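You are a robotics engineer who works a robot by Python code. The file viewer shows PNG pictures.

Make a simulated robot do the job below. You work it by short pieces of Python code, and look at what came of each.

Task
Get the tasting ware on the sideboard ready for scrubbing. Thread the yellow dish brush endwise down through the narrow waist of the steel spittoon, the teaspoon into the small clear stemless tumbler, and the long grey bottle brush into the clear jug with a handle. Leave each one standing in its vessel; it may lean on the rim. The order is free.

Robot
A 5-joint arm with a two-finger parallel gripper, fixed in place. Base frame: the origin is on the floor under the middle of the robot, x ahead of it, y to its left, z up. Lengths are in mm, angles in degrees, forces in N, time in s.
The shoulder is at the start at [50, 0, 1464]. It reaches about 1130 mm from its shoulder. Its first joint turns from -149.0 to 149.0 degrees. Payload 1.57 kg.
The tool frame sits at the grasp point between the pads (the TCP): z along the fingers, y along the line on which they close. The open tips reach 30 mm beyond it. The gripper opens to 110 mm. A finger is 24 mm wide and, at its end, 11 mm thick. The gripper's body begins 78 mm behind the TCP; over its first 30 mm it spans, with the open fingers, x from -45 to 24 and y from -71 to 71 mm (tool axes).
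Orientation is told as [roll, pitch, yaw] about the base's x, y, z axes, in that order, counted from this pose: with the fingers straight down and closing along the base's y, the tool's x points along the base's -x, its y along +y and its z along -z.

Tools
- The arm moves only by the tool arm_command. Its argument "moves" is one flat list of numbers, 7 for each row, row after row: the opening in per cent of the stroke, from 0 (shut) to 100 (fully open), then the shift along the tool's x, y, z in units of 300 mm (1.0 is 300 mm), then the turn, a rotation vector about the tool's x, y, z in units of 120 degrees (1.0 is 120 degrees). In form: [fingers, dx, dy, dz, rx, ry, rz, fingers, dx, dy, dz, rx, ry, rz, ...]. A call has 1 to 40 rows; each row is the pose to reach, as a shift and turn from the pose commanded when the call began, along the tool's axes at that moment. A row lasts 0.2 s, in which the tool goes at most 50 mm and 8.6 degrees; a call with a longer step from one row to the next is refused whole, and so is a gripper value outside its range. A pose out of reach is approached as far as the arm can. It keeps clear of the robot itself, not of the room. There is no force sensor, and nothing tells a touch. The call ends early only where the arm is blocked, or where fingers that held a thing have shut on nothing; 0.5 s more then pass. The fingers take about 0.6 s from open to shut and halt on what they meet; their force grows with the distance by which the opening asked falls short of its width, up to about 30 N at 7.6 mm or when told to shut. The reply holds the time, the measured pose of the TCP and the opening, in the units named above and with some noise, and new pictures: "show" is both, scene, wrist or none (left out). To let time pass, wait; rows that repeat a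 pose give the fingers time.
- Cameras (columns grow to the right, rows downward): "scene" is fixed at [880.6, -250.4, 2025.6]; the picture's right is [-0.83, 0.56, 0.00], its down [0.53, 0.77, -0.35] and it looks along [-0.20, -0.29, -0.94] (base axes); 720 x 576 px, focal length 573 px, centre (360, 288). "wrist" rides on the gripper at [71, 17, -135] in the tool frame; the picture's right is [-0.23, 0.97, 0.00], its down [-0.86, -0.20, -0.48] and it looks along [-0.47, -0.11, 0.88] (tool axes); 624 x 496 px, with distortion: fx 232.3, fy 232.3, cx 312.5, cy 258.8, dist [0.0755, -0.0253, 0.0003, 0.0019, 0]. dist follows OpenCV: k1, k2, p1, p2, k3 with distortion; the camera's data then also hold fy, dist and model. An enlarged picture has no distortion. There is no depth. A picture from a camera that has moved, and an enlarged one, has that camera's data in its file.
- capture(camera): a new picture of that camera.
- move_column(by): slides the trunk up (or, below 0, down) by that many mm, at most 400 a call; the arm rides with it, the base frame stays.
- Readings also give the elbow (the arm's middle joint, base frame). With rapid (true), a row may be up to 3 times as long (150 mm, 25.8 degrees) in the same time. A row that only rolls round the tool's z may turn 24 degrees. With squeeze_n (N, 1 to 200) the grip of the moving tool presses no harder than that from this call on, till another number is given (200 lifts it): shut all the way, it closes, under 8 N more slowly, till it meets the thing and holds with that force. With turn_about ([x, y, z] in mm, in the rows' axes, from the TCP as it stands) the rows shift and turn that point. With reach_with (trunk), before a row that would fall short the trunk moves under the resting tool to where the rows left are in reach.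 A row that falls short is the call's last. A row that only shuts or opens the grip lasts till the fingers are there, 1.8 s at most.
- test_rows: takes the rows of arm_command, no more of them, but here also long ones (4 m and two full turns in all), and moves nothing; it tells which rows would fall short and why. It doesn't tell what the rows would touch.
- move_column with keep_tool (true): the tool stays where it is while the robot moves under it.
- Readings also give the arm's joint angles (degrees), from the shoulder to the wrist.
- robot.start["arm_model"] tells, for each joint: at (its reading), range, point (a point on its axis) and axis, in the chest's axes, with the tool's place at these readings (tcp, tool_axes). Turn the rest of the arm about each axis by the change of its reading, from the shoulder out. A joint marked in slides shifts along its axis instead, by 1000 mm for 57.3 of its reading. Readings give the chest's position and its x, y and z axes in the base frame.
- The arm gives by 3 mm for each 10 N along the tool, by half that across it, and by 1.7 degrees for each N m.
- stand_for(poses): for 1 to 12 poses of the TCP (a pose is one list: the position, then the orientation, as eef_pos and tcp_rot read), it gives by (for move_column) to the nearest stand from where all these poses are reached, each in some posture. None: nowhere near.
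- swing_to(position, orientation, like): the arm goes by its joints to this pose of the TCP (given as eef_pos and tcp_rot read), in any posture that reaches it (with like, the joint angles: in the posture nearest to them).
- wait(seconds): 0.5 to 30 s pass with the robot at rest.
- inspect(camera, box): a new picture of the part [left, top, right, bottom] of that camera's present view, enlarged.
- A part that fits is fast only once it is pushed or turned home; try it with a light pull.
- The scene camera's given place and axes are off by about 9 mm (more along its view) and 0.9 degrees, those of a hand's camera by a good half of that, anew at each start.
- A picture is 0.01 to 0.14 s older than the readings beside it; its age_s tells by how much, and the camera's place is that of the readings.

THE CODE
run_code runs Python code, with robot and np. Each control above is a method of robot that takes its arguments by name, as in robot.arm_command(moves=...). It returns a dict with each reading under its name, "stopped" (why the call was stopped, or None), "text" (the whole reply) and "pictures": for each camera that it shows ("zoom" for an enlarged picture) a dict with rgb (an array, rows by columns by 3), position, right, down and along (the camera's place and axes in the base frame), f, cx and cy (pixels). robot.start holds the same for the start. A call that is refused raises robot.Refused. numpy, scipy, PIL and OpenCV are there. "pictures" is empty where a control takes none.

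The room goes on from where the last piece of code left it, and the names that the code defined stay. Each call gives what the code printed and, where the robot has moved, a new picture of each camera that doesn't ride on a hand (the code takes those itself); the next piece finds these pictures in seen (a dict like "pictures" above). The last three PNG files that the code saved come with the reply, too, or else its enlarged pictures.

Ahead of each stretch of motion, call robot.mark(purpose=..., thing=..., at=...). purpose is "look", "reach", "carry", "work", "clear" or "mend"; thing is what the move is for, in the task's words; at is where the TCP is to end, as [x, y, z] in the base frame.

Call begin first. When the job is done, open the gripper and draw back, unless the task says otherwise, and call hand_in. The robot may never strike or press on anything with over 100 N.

Request:
begin()

```text
The code runs in /workdir/runs/start0.
time_s: 0.0
eef_pos: [122.7, -617.5, 1226.0]
tcp_rot: [0.0, 0.0, 0.0]
opening: 110.2
joint angles: [83.3, 0.0, 0.0, 5.8, 0.0, -90.0, -83.3]
elbow: [112.9, -520.1, 1461.4]
trunk travel left (down, up): [-959.0, 11.0]
chest position: [0.4, 0.4, 1463.6]
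chest axes: [[1.0, 0.0, 0.0001], [0.0, 1.0, 0.0], [-0.0001, 0.0, 1.0]]
at 0 s; pictures: scene
```

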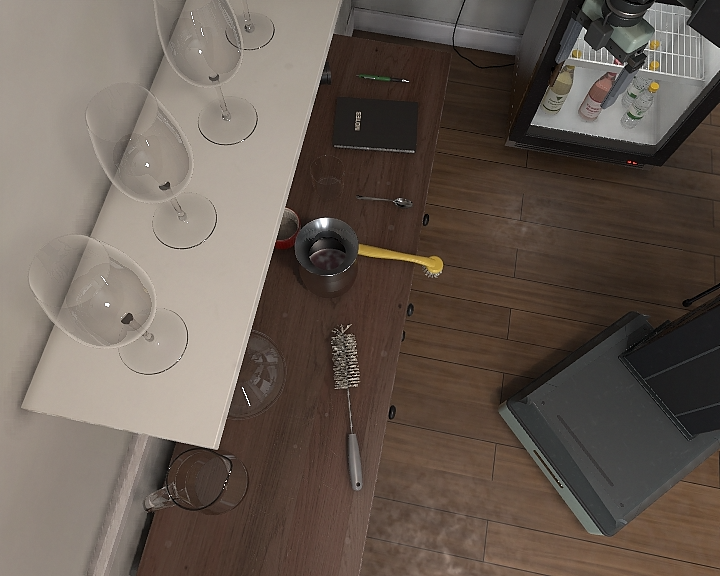

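```python
import json
s=robot.start
for k,v in s.items():
    if k!='pictures': print(k, v)
for k,p in s['pictures'].items():
    print(k,{a:b for a,b in p.items() if a!='rgb'})
from PIL import Image
def save(r,name,key=None):
    p=r['pictures']; key=key or list(p)[0]
    Image.fromarray(p[key]['rgb']).save(name); return p[key]
w0=save(robot.capture(camera='wrist'),'w0.png')
print({a:b for a,b in w0.items() if a!='rgb'})
z1=save(robot.inspect(camera='scene',box=[270,130,470,310]),'z1.png')
z2=save(robot.inspect(camera='scene',box=[130,300,410,540]),'z2.png')
print({a:b for a,b in z1.items() if a!='rgb'}, z1['rgb'].shape)
```

```text
stopped None
text time_s: 0.0
eef_pos: [122.7, -617.5, 1226.0]
tcp_rot: [0.0, 0.0, 0.0]
opening: 110.2
joint angles: [83.3, 0.0, 0.0, 5.8, 0.0, -90.0, -83.3]
elbow: [112.9, -520.1, 1461.4]
trunk travel left (down, up): [-959.0, 11.0]
chest position: [0.4, 0.4, 1463.6]
chest axes: [[1.0, 0.0, 0.0001], [0.0, 1.0, 0.0], [-0.0001, 0.0, 1.0]]
time_s 0.0
eef_pos [122.7, -617.5, 1226.0]
tcp_rot [0.0, 0.0, 0.0]
opening 110.2
joint angles [83.3, 0.0, 0.0, 5.8, 0.0, -90.0, -83.3]
elbow [112.9, -520.1, 1461.4]
trunk travel left (down, up) [-959.0, 11.0]
chest position [0.4, 0.4, 1463.6]
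chest axes [[1.0, 0.0, 0.0001], [0.0, 1.0, 0.0], [-0.0001, 0.0, 1.0]]
arm_model {'at': [83.31, 0.01, 0.0, 5.84, -0.01, -90.0, -83.32], 'range': [[-147.0, 147.0], [0.0, 0.0], [0.0, 0.0], [0.0, 22.0], [-164.0, 164.0], [-115.0, 115.0], [-172.0, 172.0]], 'point': [[50.1, 0.0, -109.9], [50.1, 0.0, 0.1], [96.7, -397.2, 0.2], [110.9, -518.3, 0.2], [110.9, -518.3, 0.2], [122.5, -617.6, 0.2], [122.5, -617.6, -64.8]], 'axis': [[-0.0001, 0.0, -1.0], [0.0, 0.0, 0.0], [0.0, 0.0, 0.0], [0.1164, -0.9932, 0.0], [0.1164, -0.9932, 0.0], [-0.9932, -0.1164, 0.0002], [-0.0002, 0.0, -1.0]], 'slides': [False, False, False, True, False, False, False], 'tcp': [122.5, -617.6, -237.8], 'tool_axes': [[-1.0, 0.0, 0.0002], [0.0, 1.0, 0.0], [-0.0002, 0.0, -1.0]]}
scene {'position': array([ 880.6, -250.4, 2025.6]), 'right': array([-0.8257,  0.5641,  0.    ]), 'down': array([ 0.5292,  0.7745, -0.3466]), 'along': array([-0.1955, -0.2862, -0.938 ]), 'f': 573.2, 'cx': 360.0, 'cy': 288.0, 'age_s': 0.082}
wrist {'position': array([  48.8, -600.1, 1362.1]), 'right': array([2.265e-01, 9.740e-01, 6.000e-04]), 'down': array([ 0.8549, -0.1992,  0.4789]), 'along': array([ 0.4666, -0.108 , -0.8779]), 'f': 232.3, 'cx': 312.5, 'cy': 258.8, 'fy': 232.3, 'dist': array([ 0.0755, -0.0253,  0.0003,  0.0019,  0.    ]), 'model': 'radial', 'age_s': 0.029}
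{'position': array([  48.8, -600.1, 1362.1]), 'right': array([2.265e-01, 9.740e-01, 6.000e-04]), 'down': array([ 0.8549, -0.1992,  0.4789]), 'along': array([ 0.4666, -0.108 , -0.8779]), 'f': 232.3, 'cx': 312.5, 'cy': 258.8, 'fy': 232.3, 'dist': array([ 0.0755, -0.0253,  0.0003,  0.0019,  0.    ]), 'model': 'radial', 'age_s': 0.029}
{'position': array([ 880.6, -250.4, 2025.6]), 'right': array([-0.8257,  0.5641,  0.    ]), 'down': array([ 0.5292,  0.7745, -0.3466]), 'along': array([-0.1955, -0.2862, -0.938 ]), 'f': 1834.4, 'cx': 328.0, 'cy': 505.6, 'age_s': 0.082} (576, 720, 3)
at 0 s; pictures: w0.png, z1.png, z2.png
```

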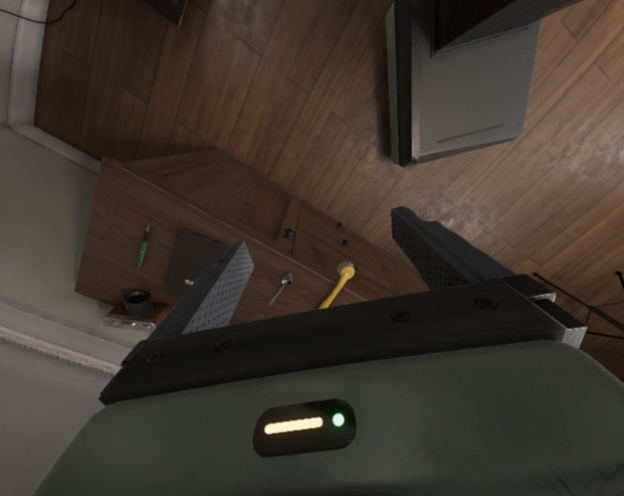

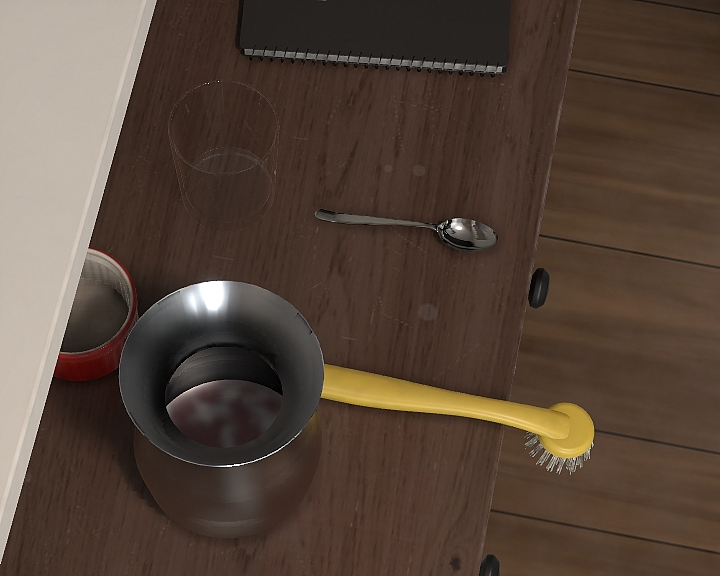

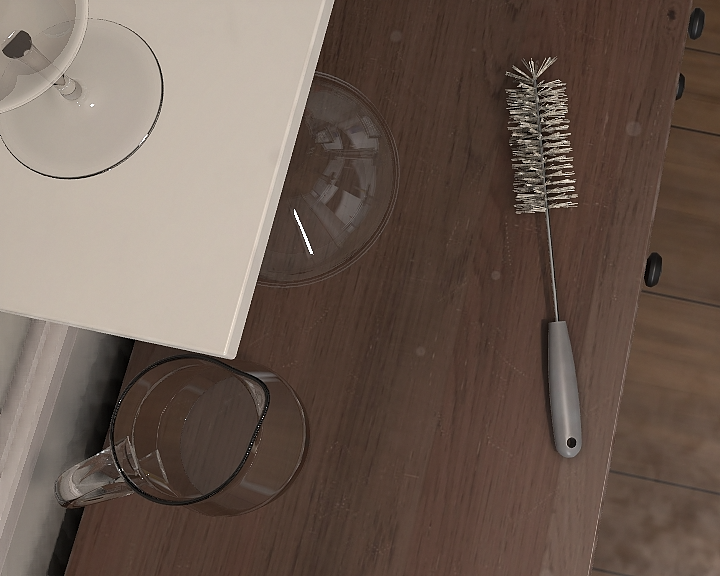

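```python
wz1=save(robot.inspect(camera='wrist',box=[250,230,370,326]),'wz1.png')
wz2=save(robot.inspect(camera='wrist',box=[60,140,280,340]),'wz2.png')
z3=save(robot.inspect(camera='scene',box=[290,20,470,164]),'z3.png')
for p in (wz1,wz2,z3): print({a:b for a,b in p.items() if a!='rgb'}, p['rgb'].shape)
```

```text
{'position': array([  48.8, -600.1, 1362.1]), 'right': array([2.265e-01, 9.740e-01, 6.000e-04]), 'down': array([ 0.8549, -0.1992,  0.4789]), 'along': array([ 0.4666, -0.108 , -0.8779]), 'f': 1207.3, 'cx': 325.1, 'cy': 149.3, 'age_s': 0.029} (497, 624, 3)
{'position': array([  48.8, -600.1, 1362.1]), 'right': array([2.265e-01, 9.740e-01, 6.000e-04]), 'down': array([ 0.8549, -0.1992,  0.4789]), 'along': array([ 0.4666, -0.108 , -0.8779]), 'f': 585.4, 'cx': 656.4, 'cy': 294.0, 'age_s': 0.029} (497, 624, 3)
{'position': array([ 880.6, -250.4, 2025.6]), 'right': array([-0.8257,  0.5641,  0.    ]), 'down': array([ 0.5292,  0.7745, -0.3466]), 'along': array([-0.1955, -0.2862, -0.938 ]), 'f': 2293.0, 'cx': 280.0, 'cy': 1072.0, 'age_s': 0.082} (576, 720, 3)
at 0 s; pictures: wz1.png, wz2.png, z3.png
```

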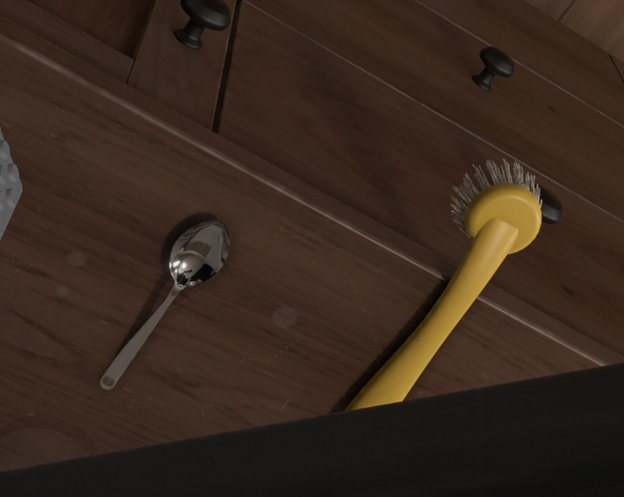

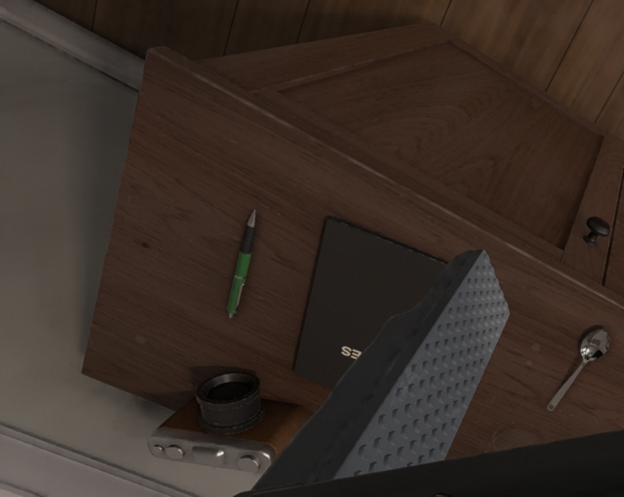

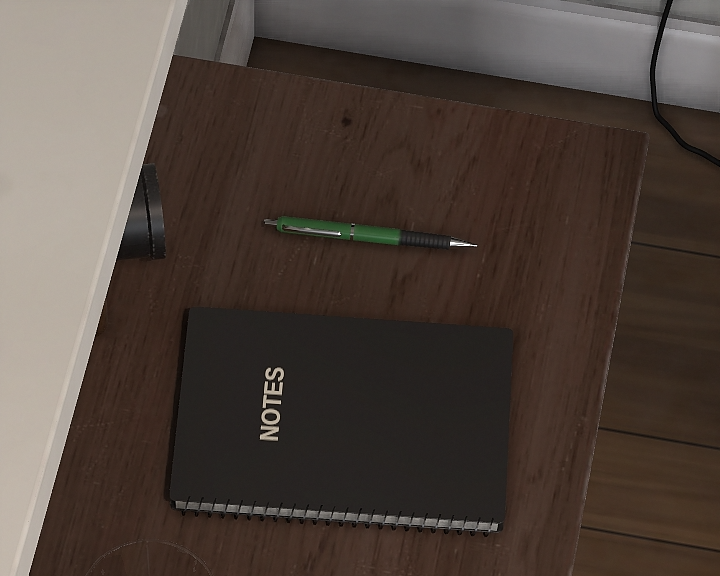

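```python
import cv2
from scipy.spatial.transform import Rotation as Rot
np.set_printoptions(precision=1,suppress=True,linewidth=160)
def ray(p,u,v):
    if 'dist' in p:
        K=np.array([[p['f'],0,p['cx']],[0,p['fy'],p['cy']],[0,0,1.]])
        x,y=cv2.undistortPoints(np.array([[[u,v]]],float),K,np.array(p['dist']))[0,0]
    else: x,y=(u-p['cx'])/p['f'],(v-p['cy'])/p['f']
    d=x*np.array(p['right'])+y*np.array(p['down'])+np.array(p['along'])
    return np.array(p['position'],float),d/np.linalg.norm(d)
def tri(*obs):
    A=np.zeros((3,3));b=np.zeros(3);rs=[ray(*o) for o in obs]
    for o,d in rs:
        M=np.eye(3)-np.outer(d,d);A+=M;b+=M@o
    X=np.linalg.solve(A,b)
    return X,[round(float(np.linalg.norm(np.cross(X-o,d))),1) for o,d in rs]
def onz(p,u,v,z):
    o,d=ray(p,u,v);return o+d*(z-o[2])/d[2]
def proj(p,X):
    X=np.atleast_2d(X)-p['position']
    c=np.stack([X@p['right'],X@p['down'],X@p['along']],1)
    if 'dist' in p:
        K=np.array([[p['f'],0,p['cx']],[0,p['fy'],p['cy']],[0,0,1.]])
        return cv2.projectPoints(c,np.zeros(3),np.zeros(3),K,np.array(p['dist']))[0][:,0]
    return c[:,:2]/c[:,2:]*p['f']+[p['cx'],p['cy']]
sc=s['pictures']['scene']
M0={'spot1':((z1,428,312),(wz1,285,317)),'spot2':((z1,419,171),(wz1,77,258)),'spot3':((z1,388,168),(wz1,63,292)),
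'spoon_end':((z1,316,214),(wz1,105,388)),'spoon_neck':((z1,438,227),(wz1,180,286)),'spoon_tip':((z1,497,238),(wz1,219,220)),
'head':((z1,567,428),(wz1,506,218)),'knot':((z3,347,121),(wz2,144,244)),'pentip':((z3,477,245),(wz2,254,209)),'penend':((z3,264,222),(wz2,231,318)),
'corner':((z3,647,132),(wz2,149,49)),'nb':((z3,513,328),(wz2,327,218))}
for k,v in M0.items(): print(k,*tri(*v))
```

```text
spot1 [ 468.5 -720.9  772. ] [1.4, 1.4]
spot2 [ 401.5 -828.5  767.9] [3.4, 3.4]
spot3 [ 421.  -843.2  770.7] [3.5, 3.5]
spoon_end [ 492.2 -839.1  776. ] [3.8, 3.8]
spoon_neck [ 424.3 -771.6  784.1] [2.2, 2.2]
spoon_tip [ 390.1 -740.   777.5] [1.2, 1.2]
head [ 435.5 -583.5  764.4] [2.2, 2.2]
knot [  177.  -1200.7   763.9] [9.7, 9.7]
pentip [  167.  -1062.2   764.1] [8.1, 8.1]
penend [  279.4 -1153.2   773.7] [8.5, 8.5]
corner [    1.1 -1084.3   747.9] [8.3, 8.3]
nb [ 192.1 -988.3  770.5] [6.9, 6.9]
at 0 s; pictures: none, as the robot has not moved
```

```python
ZT=768
for k,(p,u,v) in {'corner':(z3,647,132),'edge1':(z1,580,0),'edge2':(z1,479,576),'edge3':(z2,690,0),'edge4':(z2,592,576),'back1':(z2,133,340),'back2':(z2,65,576),
 'bb_end':(z2,570,458),'bb_h':(z2,557,321),'bb_br0':(z2,547,210),'bb_tip':(z2,531,60),'tumb_base':(z1,226,190),'side':(z3,175,55)}.items(): print(k,onz(p,u,v,ZT))
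print('floor wall',onz(z2,110,340,0),onz(z2,45,570,0))
for z in (1200,1300,1400,1450): print(z,[onz(sc,u,v,z) for u,v in [(218,448),(22,406),(340,0),(186,0)]])
z4=save(robot.inspect(camera='scene',box=[270,200,390,300]),'z4.png')
z5=save(robot.inspect(camera='scene',box=[135,430,265,530]),'z5.png')
z6=save(robot.inspect(camera='scene',box=[300,135,420,225]),'z6.png')
```

```text
corner [   20.1 -1061.6   768. ]
edge1 [ 201.7 -880.6  768. ]
edge2 [ 559.1 -528.1  768. ]
edge3 [ 544.2 -547.4  768. ]
edge4 [ 912.4 -180.2  768. ]
back1 [1139.5 -567.8  768. ]
back2 [1277.2 -429.5  768. ]
bb_end [ 875.1 -267.7  768. ]
bb_h [ 819.9 -369.4  768. ]
bb_br0 [ 771.9 -456.6  768. ]
bb_tip [ 704.7 -583.9  768. ]
tumb_base [ 536.1 -895.9  768. ]
side [  251.4 -1301.6   768. ]
floor wall [1324.7 -780.2    0. ] [1538.2 -560.7    0. ]
1200 [array([1005.7, -417.8, 1200. ]), array([1208.1, -626.2, 1200. ]), array([  413. , -1001.6,  1200. ]), array([  652.8, -1165.4,  1200. ])]
1300 [array([ 990.5, -397.5, 1300. ]), array([1168.4, -580.6, 1300. ]), array([ 469.7, -910.6, 1300. ]), array([  680.4, -1054.6,  1300. ])]
1400 [array([ 975.4, -377.2, 1400. ]), array([1128.7, -535.1, 1400. ]), array([ 526.3, -819.6, 1400. ]), array([ 708. , -943.8, 1400. ])]
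1450 [array([ 967.8, -367.1, 1450. ]), array([1108.9, -512.4, 1450. ]), array([ 554.6, -774.1, 1450. ]), array([ 721.8, -888.3, 1450. ])]
at 0 s; pictures: z4.png, z5.png, z6.png
```

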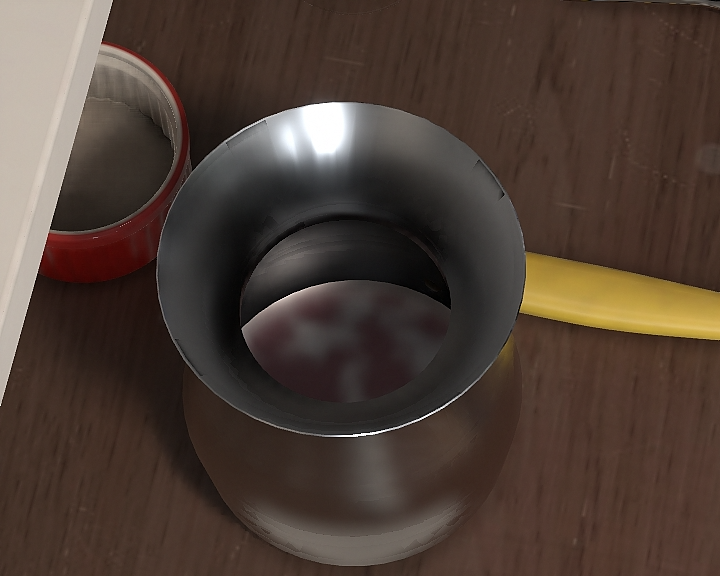

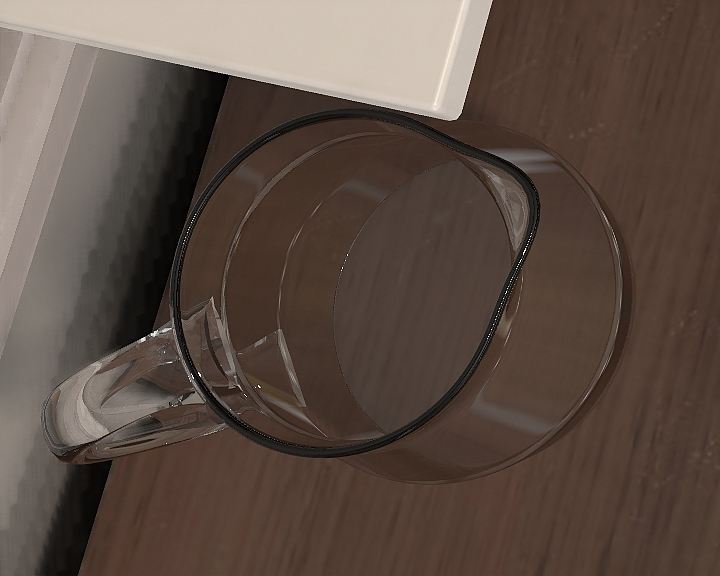

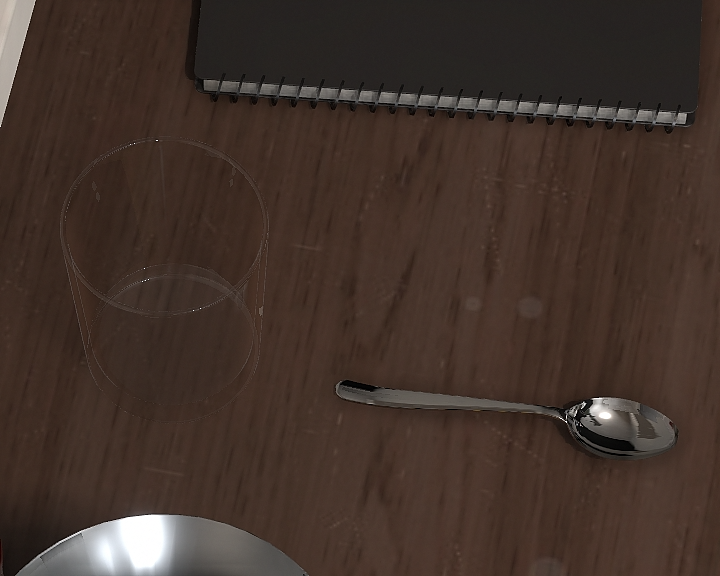

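```python
for dz in (20,50,100,300):
    r=robot.test_rows(moves=[100,0,0,dz/300,0,0,0]); print(dz,r['text'])
print(r.keys())
print(robot.stand_for(poses=[[470,-815,800,0,0,-45]])['text'])
print(robot.stand_for(poses=[[470,-815,800,0,0,-45],[470,-815,850,0,0,-45]])['text'])
print(robot.stand_for(poses=[[470,-815,800,0,0,-45],[470,-815,1000,0,0,-45]])['text'])
import inspect as _i
print([m for m in dir(robot) if not m.startswith('_')])
```

```text
20 would fall short: row 1 (row 1: the arm can't take that pose from this posture; short by 20.0 mm and 0.0 degrees; no clear posture reaches the last pose from here; with reach_with the robot looks for a place from which the rows are in reach)
50 would fall short: row 1 (row 1: the arm can't take that pose from this posture; short by 49.0 mm and 0.0 degrees; the last pose is in reach with the trunk moved by -50.0 mm; with reach_with the robot looks for a place from which the rows are in reach)
100 would fall short: row 1 (row 1: the arm can't take that pose from this posture; short by 99.0 mm and 0.0 degrees; the last pose is in reach with the trunk moved by -100.0 mm; with reach_with the robot looks for a place from which the rows are in reach)
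300 would fall short: row 1 (row 1: the arm can't take that pose from this posture; short by 299.0 mm and 0.0 degrees; the last pose is in reach with the trunk moved by -300.0 mm; with reach_with the robot looks for a place from which the rows are in reach)
dict_keys(['stopped', 'text', 'would fall short', 'pictures'])
by: None
by: None
by: None
['Refused', 'start']
at 0 s; pictures: scene
```

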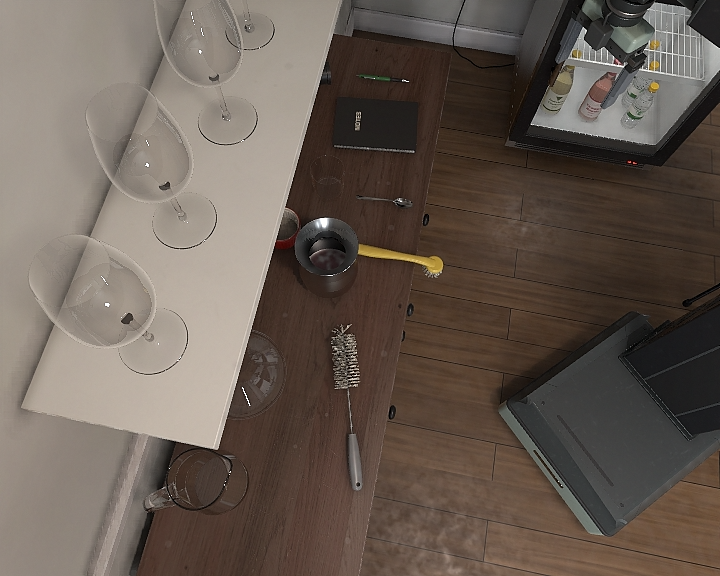

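```python
AM=s['arm_model']
R0=np.diag([-1.,1,-1])
def R_of(rpy): return Rot.from_euler('xyz',rpy,degrees=True).as_matrix()@R0
def rpy_of(R): return Rot.from_matrix(R@R0.T).as_euler('xyz',degrees=True)
def fk(q,cz,chest=(0.4,0.4)):
    p=np.array(AM['tcp'],float);R=np.array(AM['tool_axes'],float).T
    for i in range(6,-1,-1):
        ax=np.array(AM['axis'][i],float)
        if np.linalg.norm(ax)<.5: continue
        ax/=np.linalg.norm(ax);d=q[i]-AM['at'][i]
        if AM['slides'][i]: p=p+ax*d*1000/57.2958
        else:
            Q=Rot.from_rotvec(ax*np.radians(d)).as_matrix();c=np.array(AM['point'][i]);p=c+Q@(p-c);R=Q@R
    return p+np.array([chest[0],chest[1],cz]),R
def row(P0,Rc,P,R,g):
    return [g,*(Rc.T@(P-P0)/300),*(np.degrees(Rot.from_matrix(Rc.T@R).as_rotvec())/120)]
q0=np.array(AM['at']);P0,Rc=fk(q0,1463.6);print(P0,rpy_of(Rc))
def tq(q):
    P,R=fk(q,1463.6);print(q,P,rpy_of(R),robot.test_rows(moves=[float(x) for x in row(P0,Rc,P,R,100)])['text'])
for sl in (20,21,21.5,22,22.5,23): tq([62,0,0,sl,0,-90,-20])
for j6 in (-110,-114,-45,-10,0,10): tq([62,0,0,15,0,j6,0])
tq([62,0,0,15,20,-20,0])
for dz in (1,2,3,5,10,-5,-10):
    r=robot.test_rows(moves=[100,0,0,dz/300,0,0,0]); print(dz,r['text'])
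```

```text
[ 122.9 -617.2 1225.8] [0. 0. 0.]
[62, 0, 0, 20, 0, -90, -20] [ 458.4 -766.9 1225.8] [  0.   0. -42.] every row is in reach
[62, 0, 0, 21, 0, -90, -20] [ 466.6 -782.3 1225.8] [  0.   0. -42.] every row is in reach
[62, 0, 0, 21.5, 0, -90, -20] [ 470.7 -790.  1225.8] [  0.   0. -42.] every row is in reach
[62, 0, 0, 22, 0, -90, -20] [ 474.8 -797.7 1225.8] [  0.   0. -42.] would fall short: row 1 (row 1: joint 2 at its end (1 is at the shoulder); short by 8.0 mm and 1.0 degrees; no clear posture reaches the last pose from here; with reach_with the robot looks for a place from which the rows are in reach)
[62, 0, 0, 22.5, 0, -90, -20] [ 478.9 -805.4 1225.8] [  0.   0. -42.] would fall short: row 1 (row 1: joint 2 at its end (1 is at the shoulder); short by 17.0 mm and 2.0 degrees; no clear posture reaches the last pose from here; with reach_with the robot looks for a place from which the rows are in reach)
[62, 0, 0, 23, 0, -90, -20] [ 483.  -813.1 1225.8] [  0.   0. -42.] would fall short: row 1 (row 1: joint 2 at its end (1 is at the shoulder); short by 27.0 mm and 3.0 degrees; no clear posture reaches the last pose from here; with reach_with the robot looks for a place from which the rows are in reach)
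[62, 0, 0, 15, 0, -110, 0] [ 379.2 -618.  1240.1] [ -0.  20. -62.] would fall short: row 1 (row 1: the arm can't take that pose from this posture; short by 225.0 mm and 57.0 degrees; no clear posture reaches the last pose from here; it does with the tool turned by [-9.0, -28.0, -7.0] degrees about the base axes; with reach_with the robot looks for a place from which the rows are in reach)
[62, 0, 0, 15, 0, -114, 0] [ 372.  -604.4 1246.3] [ -0.  24. -62.] would fall short: row 1 (row 1: the arm can't take that pose from this posture; short by 230.0 mm and 61.0 degrees; no clear posture reaches the last pose from here; with reach_with the robot looks for a place from which the rows are in reach)
[62, 0, 0, 15, 0, -45, 0] [ 496.4 -838.4 1295.5] [  0. -45. -62.] would fall short: row 1 (row 1: the arm can't take that pose from this posture; short by 428.0 mm and 73.0 degrees; another posture of the arm reaches the last pose; with reach_with the robot looks for a place from which the rows are in reach)
[62, 0, 0, 15, 0, -10, 0] [ 527.5 -896.8 1422.5] [  0. -80. -62.] would fall short: row 1 (row 1: the arm can't take that pose from this posture; short by 527.0 mm and 98.0 degrees; another posture of the arm reaches the last pose; with reach_with the robot looks for a place from which the rows are in reach)
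[62, 0, 0, 15, 0, 0, 0] [ 529.2 -900.  1463.8] [  46.8  -90.  -108.8] would fall short: row 1 (row 1: the arm can't take that pose from this posture; short by 547.0 mm and 105.0 degrees; another posture of the arm reaches the last pose; with reach_with the robot looks for a place from which the rows are in reach)
[62, 0, 0, 15, 0, 10, 0] [ 527.5 -896.8 1505.1] [180. -80. 118.] would fall short: row 1 (row 1: the arm can't take that pose from this posture; short by 564.0 mm and 113.0 degrees; another posture of the arm reaches the last pose; with reach_with the robot looks for a place from which the rows are in reach)
[62, 0, 0, 15, 20, -20, 0] [ 547.  -874.2 1387.3] [  46.8  -62.  -105.2] would fall short: row 1 (row 1: the arm can't take that pose from this posture; short by 518.0 mm and 100.0 degrees; another posture of the arm reaches the last pose; with reach_with the robot looks for a place from which the rows are in reach)
1 every row is in reach
2 every row is in reach
3 every row is in reach
5 would fall short: row 1 (row 1: the arm can't take that pose from this posture; short by 5.0 mm and 0.0 degrees; no clear posture reaches the last pose from here; with reach_with the robot looks for a place from which the rows are in reach)
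10 would fall short: row 1 (row 1: the arm can't take that pose from this posture; short by 10.0 mm and 0.0 degrees; no clear posture reaches the last pose from here; with reach_with the robot looks for a place from which the rows are in reach)
-5 would fall short: row 1 (row 1: the arm can't take that pose from this posture; short by 5.0 mm and 0.0 degrees; no clear posture reaches the last pose from here; with reach_with the robot looks for a place from which the rows are in reach)
-10 would fall short: row 1 (row 1: the arm can't take that pose from this posture; short by 10.0 mm and 0.0 degrees; no clear posture reaches the last pose from here; with reach_with the robot looks for a place from which the rows are in reach)
at 0 s; pictures: scene
```

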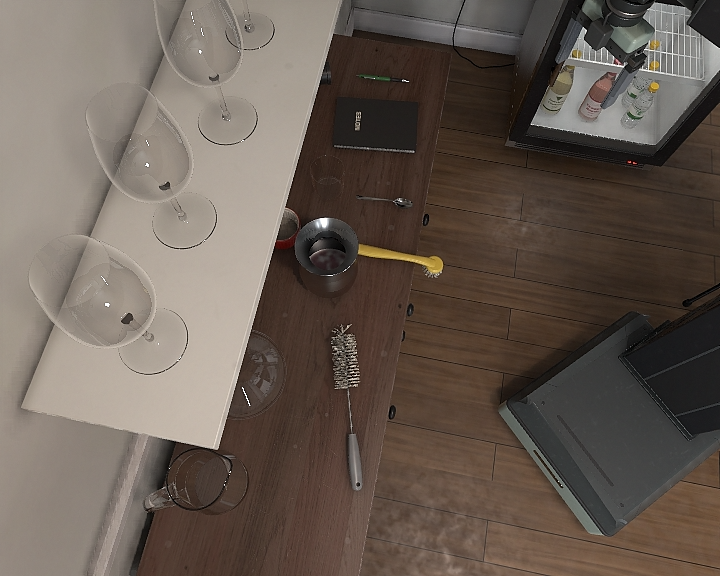

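```python
def jpath(qs,cz,mm=40,deg=7,ease=True):
    qs=[np.array(q,float) for q in qs]
    dense=[qs[0]]
    for a,b in zip(qs[:-1],qs[1:]):
        dense+= [a+(b-a)*t for t in np.linspace(0,1,61)[1:]]
    F=[fk(q,cz) for q in dense]
    c=[0]
    for (p,R),(p2,R2) in zip(F[:-1],F[1:]):
        c.append(c[-1]+max(np.linalg.norm(p2-p)/mm,np.degrees(Rot.from_matrix(R.T@R2).magnitude())/deg,1e-9))
    c=np.array(c);dense=np.array(dense);L=c[-1]
    n=max(1,int(np.ceil(L)))
    w=np.ones(n)
    if ease and L>1: w=np.r_[.5,np.ones(max(n-1,1)),.5]
    ss=np.cumsum(w)/w.sum()*L
    return [np.array([np.interp(x,c,dense[:,j]) for j in range(7)]) for x in ss]
def rows_of(qa,ql,cz,g):
    P0,Rc=fk(qa,cz);gs=np.broadcast_to(g,len(ql))
    return [float(x) for q,gg in zip(ql,gs) for x in row(P0,Rc,*fk(q,cz),gg)]
def tq(q,qa=None,cz=1463.6):
    qa=q0 if qa is None else qa
    ql=jpath([qa,q],cz);print(q,len(ql),robot.test_rows(moves=rows_of(qa,ql,cz,100))['text'])
for j6 in (-100,-110,-114,-45,-10,0,10): tq([62,0,0,15,0,j6,0])
tq([62,0,0,15,20,-20,0]);tq([62,0,0,15,0,-10,-170]);tq([62,0,0,15,0,-90,-170]);tq([62,0,0,15,0,-10,90])
from scipy.optimize import least_squares
def circ(p,pts,z):
    X=np.array([onz(p,u,v,z)[:2] for u,v in pts])
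    r=least_squares(lambda a:np.linalg.norm(X-a[:2],axis=1)-a[2],[*X.mean(0),40]);return r.x,np.abs(r.fun).max()
t_rim=[(61,222),(163,137),(269,228),(170,314),(90,163),(240,166),(95,290),(245,283)]
t_base=[(86,345),(260,340),(172,264),(175,418),(105,392),(240,388)]
print('tumbler base',circ(z6,t_base,ZT))
for h in (80,90,100): print(h,circ(z6,t_rim,ZT+h))
s_rim=[(157,270),(340,102),(526,265),(340,436),(215,148),(480,160),(200,378),(480,378)]
for h in (130,150,170,190): print('sp',h,circ(z4,s_rim,ZT+h))
s_floor=[(242,328),(285,295),(355,280),(410,292),(450,318)]
print('floor',circ(z4,s_floor,ZT+3))
s_waist=[(240,315),(345,220),(452,310),(345,403),(275,245),(420,245),(270,372),(420,375)]
for h in (90,110,130): print('waist',h,circ(z4,s_waist,ZT+h))
j_rim=[(174,290),(215,180),(300,120),(370,112),(200,390),(260,440),(340,453),(420,420),(470,365)]
j_base=[(622,290),(590,195),(530,138),(595,385),(520,455),(430,483),(360,470)]
print('jug base',circ(z5,j_base,ZT+10),circ(z5,[(333,310),(350,245),(400,183),(345,380),(385,432)],ZT+8))
for h in (150,180,200,220): print('jug',h,circ(z5,j_rim,ZT+h))
```

```text
[62, 0, 0, 15, 0, -100, 0] 10 every row is in reach
[62, 0, 0, 15, 0, -110, 0] 11 would fall short: row 11 (row 11: the arm would meet the robot's body; short by 12.0 mm and 3.0 degrees; no clear posture reaches the last pose from here; it does with the tool turned by [-9.0, -28.0, -7.0] degrees about the base axes; with reach_with the robot looks for a place from which the rows are in reach)
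[62, 0, 0, 15, 0, -114, 0] 11 would fall short: row 9, 10, 11 (row 9: the arm would meet the robot's body; short by 13.0 mm and 3.0 degrees; no clear posture reaches the last pose from here; with reach_with the robot looks for a place from which the rows are in reach)
[62, 0, 0, 15, 0, -45, 0] 13 every row is in reach
[62, 0, 0, 15, 0, -10, 0] 17 every row is in reach
[62, 0, 0, 15, 0, 0, 0] 18 every row is in reach
[62, 0, 0, 15, 0, 10, 0] 19 every row is in reach
[62, 0, 0, 15, 20, -20, 0] 17 every row is in reach
[62, 0, 0, 15, 0, -10, -170] 20 every row is in reach
[62, 0, 0, 15, 0, -90, -170] 17 every row is in reach
[62, 0, 0, 15, 0, -10, 90] 27 every row is in reach
tumbler base (array([ 533.8, -896.5,   36.4]), np.float64(0.3773477442793478))
80 (array([ 529.8, -900.7,   40.7]), np.float64(0.8941238916083023))
90 (array([ 532.7, -895.2,   40.4]), np.float64(0.8865311282964612))
100 (array([ 535.7, -889.6,   40.1]), np.float64(0.8789383640875741))
sp 130 (array([ 650.6, -714.2,   68.7]), np.float64(0.7721225658881252))
sp 150 (array([ 654.7, -706. ,   67.5]), np.float64(0.75842759340415))
sp 170 (array([ 658.8, -697.8,   66.3]), np.float64(0.7447326209508986))
sp 190 (array([ 662.9, -689.6,   65. ]), np.float64(0.7310376482664935))
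floor (array([ 656.9, -711.5,   57.3]), np.float64(0.12821522458342116))
waist 90 (array([ 650.9, -713.9,   39.4]), np.float64(1.6213941325600132))
waist 110 (array([ 654.8, -706. ,   38.8]), np.float64(1.5936210232073762))
waist 130 (array([ 658.8, -698.1,   38.1]), np.float64(1.5658479132629068))
jug base (array([1107.1, -446.5,   63.8]), np.float64(1.435874726524041)) (array([1097.8, -438.8,   54.7]), np.float64(0.0882695059182268))
jug 150 (array([1108.6, -450.8,   53.8]), np.float64(0.29841281307353995))
jug 180 (array([1102.5, -445.4,   52.4]), np.float64(0.2903301258219102))
jug 200 (array([1098.3, -441.8,   51.4]), np.float64(0.28494166769766593))
jug 220 (array([1094.2, -438.1,   50.4]), np.float64(0.2795532095705653))
at 0 s; pictures: scene
```

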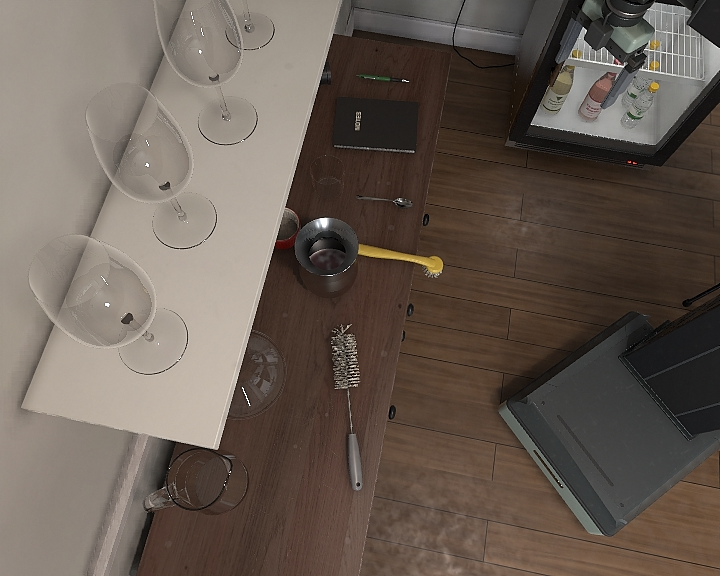

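```python
def tiles(cam,box,w,h):
    out=[];x0,y0,x1,y1=box
    nx=int(np.ceil((x1-x0)/w));ny=int(np.ceil((y1-y0)/h))
    for y in np.linspace(y0,y1-h,ny):
        for x in np.linspace(x0,x1-w,nx):
            out.append(robot.inspect(camera=cam,box=[int(x),int(y),int(x)+w,int(y)+h])['pictures']['zoom'])
    return out
import time
t=time.time()
V={}
V['scene']=dict(cam='scene',tiles=tiles('scene',[130,20,460,576],180,144))
V['w0']=dict(cam='wrist',tiles=tiles('wrist',[60,140,400,340],130,104),full=w0,P=np.array(s['eef_pos']),R=R_of(s['tcp_rot']))
print(time.time()-t)
f1=save(robot.inspect(camera='wrist',box=[140,225,280,345]),'f1.png')
f2=save(robot.inspect(camera='wrist',box=[375,190,515,305]),'f2.png')
r=robot.capture(camera='wrist');print(r['text'],r.keys())
```

```text
14.491693496704102
taken dict_keys(['stopped', 'text', 'taken', 'pictures'])
at 0 s; pictures: f1.png, f2.png
```

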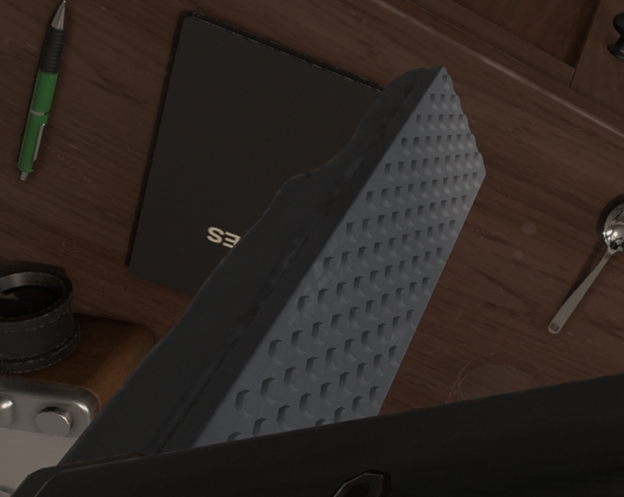

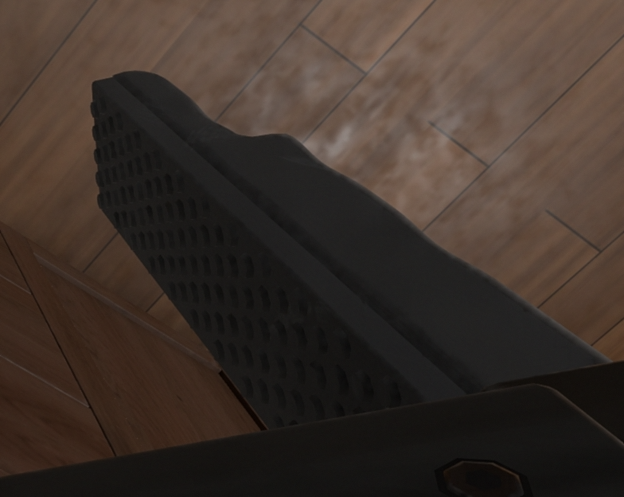

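```python
P=np.array(s['eef_pos']);R=R_of(s['tcp_rot'])
for p,y,pts in ((f1,-55.1,[(444,67),(485,174)]),(f2,55.1,[(92,84),(98,205)])):
    print(proj(p,[P+R@np.array([x,y,30]) for x in (12,-12)]),pts)
    for u,v in pts: print(R.T@(onz(p,u,v,P[2]-30)-P))
def ik(P,R,qg,czg=1100):
    def f(x):
        q=np.array([x[0],0,0,x[1],x[2],x[3],x[4]]);p,Q=fk(q,x[5])
        return np.r_[p-P,np.degrees(Rot.from_matrix(Q.T@R).as_rotvec())*4]
    r=least_squares(f,[qg[0],qg[3],qg[4],qg[5],qg[6],czg]);x=r.x
    return np.array([x[0],0,0,x[1],x[2],x[3],x[4]]),x[5]
def Rgrasp(d,tilt):
    # d: horizontal unit direction of tool +x ; tilt: fingers lean towards -d
    d=np.array([d[0],d[1],0.]);d/=np.linalg.norm(d);t=np.radians(tilt);dn=np.array([0,0,-1.])
    z=dn*np.cos(t)-d*np.sin(t);x=d*np.cos(t)+dn*np.sin(t)
    return np.stack([x,np.cross(z,x),z],1)
U=np.array([.711,.703,0]);Vv=np.array([.703,-.711,0])
for tl in (6,8,10):
    Rg=Rgrasp([-.717,.697],tl);Pg=np.array([478,-825,775.])-Rg[:,2]*24
    print(tl,Pg,ik(Pg,Rg,[62,0,0,21,0,-85,-18]))
```

```text
[[427.8  76. ]
 [472.4 182.4]] [(444, 67), (485, 174)]
[ 13.  -51.4  30. ]
[-10.7 -52.   30. ]
[[ 55.2  94. ]
 [ 67.  220.9]] [(92, 84), (98, 205)]
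[12.3 61.3 30. ]
[-10.1  60.7  30. ]
6 [ 476.2 -823.3  798.9] (array([ 63.2,   0. ,   0. ,  22. ,   2. , -84.3, -19.1]), np.float64(1035.3920726436475))
8 [ 475.6 -822.7  798.8] (array([ 63.4,   0. ,   0. ,  21.5,   2.6, -82.4, -19.3]), np.float64(1034.276063448107))
10 [ 475.  -822.1  798.6] (array([ 63.5,   0. ,   0. ,  21. ,   3.3, -80.6, -19.6]), np.float64(1032.8439709134168))
at 0 s; pictures: none, as the robot has not moved
```

```python
robot.mark(purpose='reach',thing='teaspoon',at=[475,-822,800])
r=robot.move_column(by=-320);print(r['text'])
last=r
def view(name,boxes=(),w=130,h=104):
    full=save(robot.capture(camera='wrist'),name+'.png')
    T=[]
    for b in boxes: T+=tiles('wrist',b,w,h)
    V[name]=dict(cam='wrist',tiles=T,full=full,P=np.array(last['eef_pos']),R=R_of(last['tcp_rot']),q=np.array(last['joint angles']),chest=np.array(last['chest position']))
    return full
w1=view('w1')
```

```text
time_s: 4.0
eef_pos: [122.3, -616.5, 905.0]
tcp_rot: [0.0, 0.0, 0.0]
opening: 110.2
joint angles: [83.4, 0.0, 0.0, 5.8, 0.0, -90.0, -83.4]
elbow: [112.1, -519.6, 1142.6]
trunk travel left (down, up): [-639.0, 331.0]
chest position: [-1.2, -0.5, 1144.3]
chest axes: [[1.0, 0.0, 0.0001], [0.0, 1.0, 0.0001], [-0.0001, -0.0001, 1.0]]
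at 4 s; pictures: scene, w1.png
```

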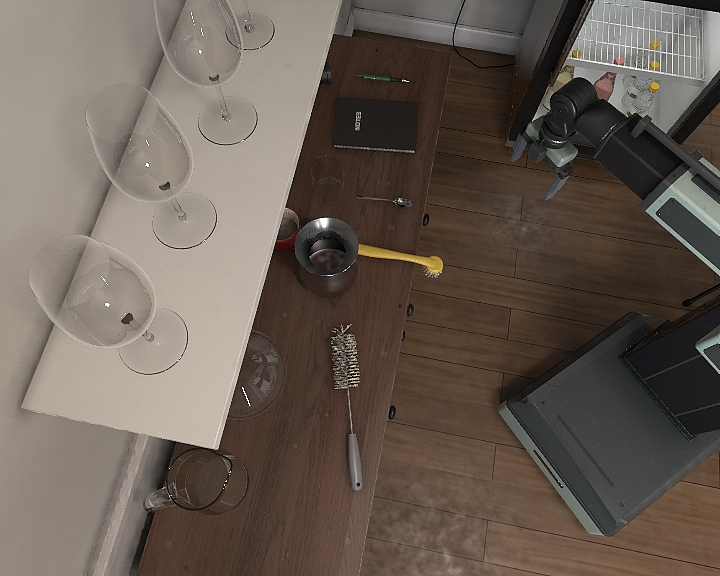

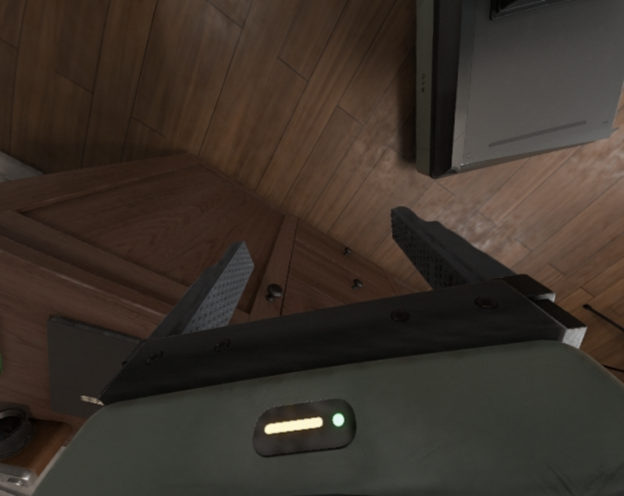

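```python
V['w1']['tiles']=tiles('wrist',[0,240,260,440],130,104)
qc=q0.copy();cz=1463.6-320;gc=100
def go(qs,g=None,mm=40,deg=7,test=False,ql=None,gs=None,**kw):
    global qc,gc,last
    if ql is None: ql=jpath([qc]+list(qs),cz,mm,deg)
    g=gc if g is None else g
    if gs is None: gs=np.linspace(gc,g,len(ql)+1)[1:]
    mv=rows_of(qc,ql,cz,gs)
    t=robot.test_rows(moves=mv)['text']
    if test or 'every row' not in t:
        print(len(ql),t);return None
    last=robot.arm_command(moves=mv,**kw);qc=np.array(ql[-1]);gc=gs[-1]
    P,R=fk(qc,cz);print(last['stopped'],'cmd',P,rpy_of(R),qc,'\n got',last['eef_pos'],last['tcp_rot'],last['joint angles'],'open',last['opening'],'t',last['time_s'])
    return last
def col(by):
    global cz,last
    last=robot.move_column(by=float(by));cz+=by
    print(last['stopped'],'cmd',fk(qc,cz)[0],'got',last['eef_pos'],last['tcp_rot'],last['joint angles'],'open',last['opening'],last['chest position'],last['trunk travel left (down, up)'])
Rg=Rgrasp([-.717,.697],10);Pg=np.array([478,-825,775.])-Rg[:,2]*24
qg,czg=ik(Pg,Rg,[62,0,0,21,0,-85,-18])
go([qg],g=40)
w2=view('w2')
```

```text
None cmd [ 475.  -822.1  909.4] [ -0.  -10.  -44.2] [ 63.5   0.    0.   21.    3.3 -80.6 -19.6] 
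 got [412.6, -800.4, 908.3] [-1.3, -8.5, -37.5] [66.5, 0.0, 0.0, 18.7, 2.9, -81.9, -29.0] open 54.9 t 6.5
at 6 s; pictures: scene, w2.png
```

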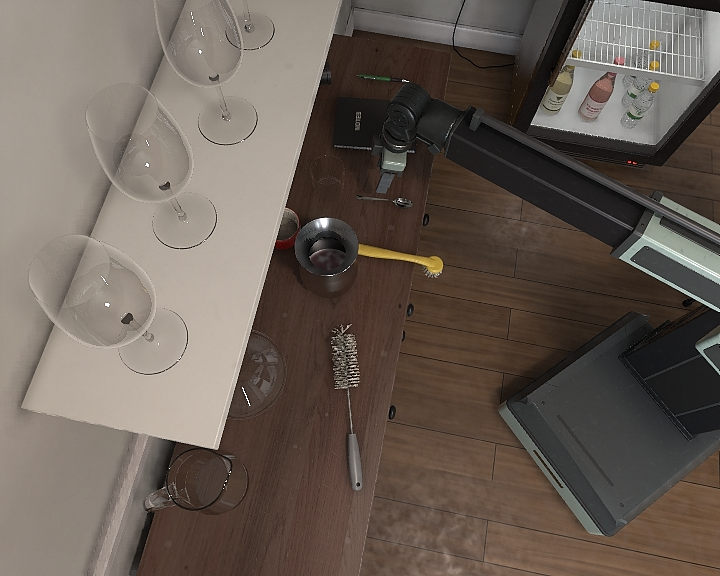

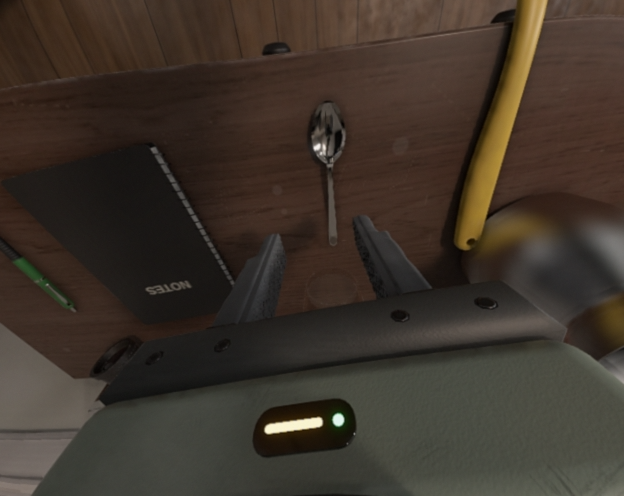

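```python
print(last['text']);print({k:v for k,v in last.items() if k not in('text','pictures')})
print(w2['position'], robot.capture(camera='wrist')['pictures']['wrist']['position'])
P=np.array(last['eef_pos']);R=R_of(last['tcp_rot']);print(R.T@(w2['position']-P))
for q in jpath([q0,qg],cz): print(q,fk(q,cz)[0])
```

```text
time_s: 6.5
eef_pos: [412.6, -800.4, 908.3]
tcp_rot: [-1.3, -8.5, -37.5]
opening: 54.9
joint angles: [66.5, 0.0, 0.0, 18.7, 2.9, -81.9, -29.0]
elbow: [348.5, -687.4, 1145.3]
out of reach, approached as far as the arm can: row 10 (row 10: the arm can't take that pose from this posture; short by 10.0 mm and 1.0 degrees)
joints allow a turn about the tool's z of: [200.0, -140.0]
trunk travel left (down, up): [-639.0, 331.0]
chest position: [-1.2, -0.4, 1144.1]
chest axes: [[1.0, 0.0, 0.0], [0.0, 1.0, 0.0], [0.0, 0.0, 1.0]]
{'stopped': None, 'time_s': 6.5, 'eef_pos': [412.6, -800.4, 908.3], 'tcp_rot': [-1.3, -8.5, -37.5], 'opening': 54.9, 'joint angles': [66.5, 0.0, 0.0, 18.7, 2.9, -81.9, -29.0], 'elbow': [348.5, -687.4, 1145.3], 'out of reach, approached as far as the arm can': "row 10 (row 10: the arm can't take that pose from this posture; short by 10.0 mm and 1.0 degrees)", "joints allow a turn about the tool's z of": [200.0, -140.0], 'trunk travel left (down, up)': [-639.0, 331.0], 'chest position': [-1.2, -0.4, 1144.1], 'chest axes': [[1.0, 0.0, 0.0], [0.0, 1.0, 0.0], [0.0, 0.0, 1.0]]}
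[ 351.8 -731.3 1031.3] [ 351.8 -731.3 1031.3]
[  71.1   14.7 -135.4]
[ 82.3   0.    0.    6.6   0.2 -89.5 -80.2] [ 136.  -630.6  905.8]
[ 80.4   0.    0.    8.1   0.5 -88.6 -74. ] [ 163.3 -656.2  905.9]
[ 78.5   0.    0.    9.5   0.8 -87.7 -67.9] [ 192.  -680.4  906. ]
[ 76.7   0.    0.   10.9   1.1 -86.8 -61.9] [ 221.9 -703.   906.2]
[ 74.8   0.    0.   12.3   1.4 -86.  -56. ] [ 253.  -724.   906.5]
[ 73.    0.    0.   13.7   1.7 -85.1 -50.2] [ 285.  -743.4  906.8]
[ 71.2   0.    0.   15.1   2.  -84.2 -44.5] [ 318.  -761.3  907.1]
[ 69.5   0.    0.   16.4   2.3 -83.4 -38.8] [ 351.7 -777.6  907.6]
[ 67.8   0.    0.   17.8   2.6 -82.6 -33.2] [ 386.2 -792.2  908. ]
[ 66.1   0.    0.   19.1   2.9 -81.8 -27.7] [ 421.3 -805.4  908.5]
[ 64.4   0.    0.   20.4   3.2 -81.  -22.3] [ 457.  -816.9  909.1]
[ 63.5   0.    0.   21.    3.3 -80.6 -19.6] [ 475.  -822.1  909.4]
at 6 s; pictures: none, as the robot has not moved
```

```python
qc=np.array(last['joint angles']);gc=50
Pc,Rc=fk(qc,cz);print(Pc,rpy_of(Rc))
for dz in (-10,-5,-4,-3,3,4,5,10):
    print(dz,robot.test_rows(moves=[float(x) for x in row(Pc,Rc,Pc+[0,0,dz],Rc,50)])['text'][:130])
for sl in (21.4,21.6,21.8,22,23):
    q=qc.copy();q[3]=sl;print(sl,robot.test_rows(moves=rows_of(qc,[q],cz,50))['text'][:130])
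V['w2']['tiles']=tiles('wrist',[0,0,624,380],160,128)
a=save(robot.inspect(camera='wrist',box=[230,90,430,260]),'a.png')
b=save(robot.inspect(camera='wrist',box=[380,0,624,290]),'b.png')
w2a,w2b=a,b
```

```text
[ 412.2 -801.7  908.5] [ -1.4  -8.5 -37.6]
-10 would fall short: row 1 (row 1: the arm can't take that pose from this posture; short by 10.0 mm and 0.0 degrees; no clear posture
-5 would fall short: row 1 (row 1: the arm can't take that pose from this posture; short by 5.0 mm and 0.0 degrees; no clear posture 
-4 would fall short: row 1 (row 1: the arm can't take that pose from this posture; short by 5.0 mm and 0.0 degrees; no clear posture 
-3 would fall short: row 1 (row 1: the arm can't take that pose from this posture; short by 4.0 mm and 0.0 degrees; no clear posture 
3 every row is in reach
4 would fall short: row 1 (row 1: the arm can't take that pose from this posture; short by 3.0 mm and 0.0 degrees; another posture o
5 would fall short: row 1 (row 1: the arm can't take that pose from this posture; short by 4.0 mm and 0.0 degrees; no clear posture 
10 would fall short: row 1 (row 1: the arm can't take that pose from this posture; short by 10.0 mm and 0.0 degrees; no clear posture
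21.4 every row is in reach
21.6 every row is in reach
21.8 would fall short: row 1 (row 1: joint 2 at its end (1 is at the shoulder); short by 4.0 mm and 0.0 degrees; no clear posture reach
22 would fall short: row 1 (row 1: joint 2 at its end (1 is at the shoulder); short by 7.0 mm and 0.0 degrees; no clear posture reach
23 would fall short: row 1 (row 1: joint 2 at its end (1 is at the shoulder); short by 24.0 mm and 0.0 degrees; no clear posture reac
at 6 s; pictures: scene, a.png, b.png
```

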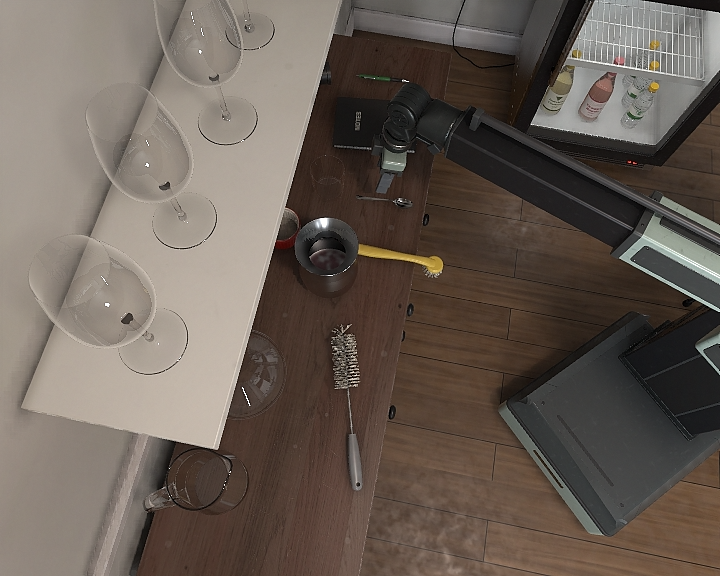

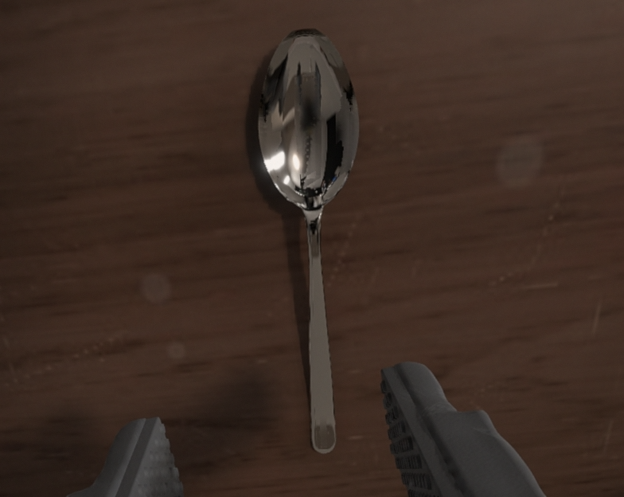

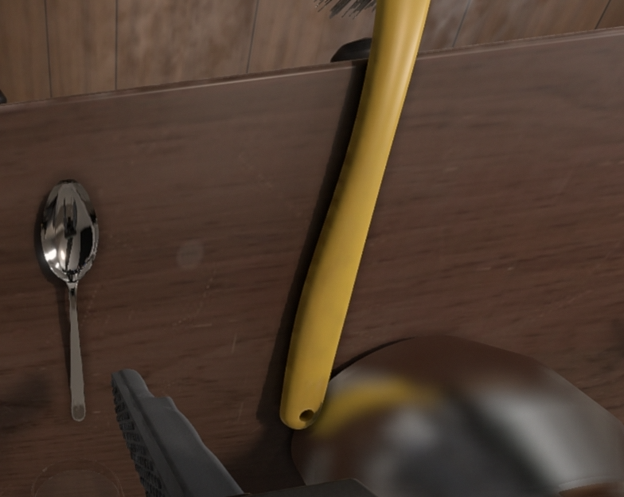

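```python
U=np.array([.711,.703,0]);U/=np.linalg.norm(U);Vv=np.array([U[1],-U[0],0])
CAL=dict(scene=np.zeros(6),wrist=np.zeros(6))
def camR(p): return np.stack([p['right'],p['down'],p['along']],1).astype(float)
def fix(p,cam,cal=None):
    c=(CAL[cam] if cal is None else cal);Rk=camR(p)
    Rn=Rk@Rot.from_rotvec(np.radians(c[3:])).as_matrix()
    o=dict(p);o['position']=np.array(p['position'])+Rk@c[:3];o['right'],o['down'],o['along']=Rn.T
    return o
def ortho(name,z,u0,u1,v0,v1,res=.5):
    vw=V[name]
    uu,vv=np.meshgrid(np.arange(u0,u1,res),np.arange(v0,v1,res))
    X=uu[...,None]*U+vv[...,None]*Vv+np.array([0,0,z]);img=np.zeros(uu.shape+(3,),np.float32);wt=np.zeros(uu.shape,np.float32)
    for t in vw['tiles']:
        p=fix(t,vw['cam']);uv=proj(p,X.reshape(-1,3)).reshape(uu.shape+(2,)).astype(np.float32)
        H,W=t['rgb'].shape[:2]
        m=np.clip(np.minimum(np.minimum(uv[...,0]-2,W-3-uv[...,0]),np.minimum(uv[...,1]-2,H-3-uv[...,1])),0,30)*(((X-p['position'])@p['along'])>0)
        im=cv2.remap(t['rgb'],uv[...,0]-.5,uv[...,1]-.5,cv2.INTER_LINEAR)
        img+=im*m[...,None];wt+=m
    return (img/np.maximum(wt,1e-6)[...,None]).astype(np.uint8)
B=(-760,100,740,1220)
O={n:ortho(n,768,*B) for n in V}
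im=np.concatenate([np.concatenate([O['scene'],O['w0']],1),np.concatenate([O['w1'],O['w2']],1)],0)
Image.fromarray(np.clip(im*1.8,0,255).astype(np.uint8)).resize((1720,960)).save('o.png')
```

```text
at 6 s; pictures: o.png
```

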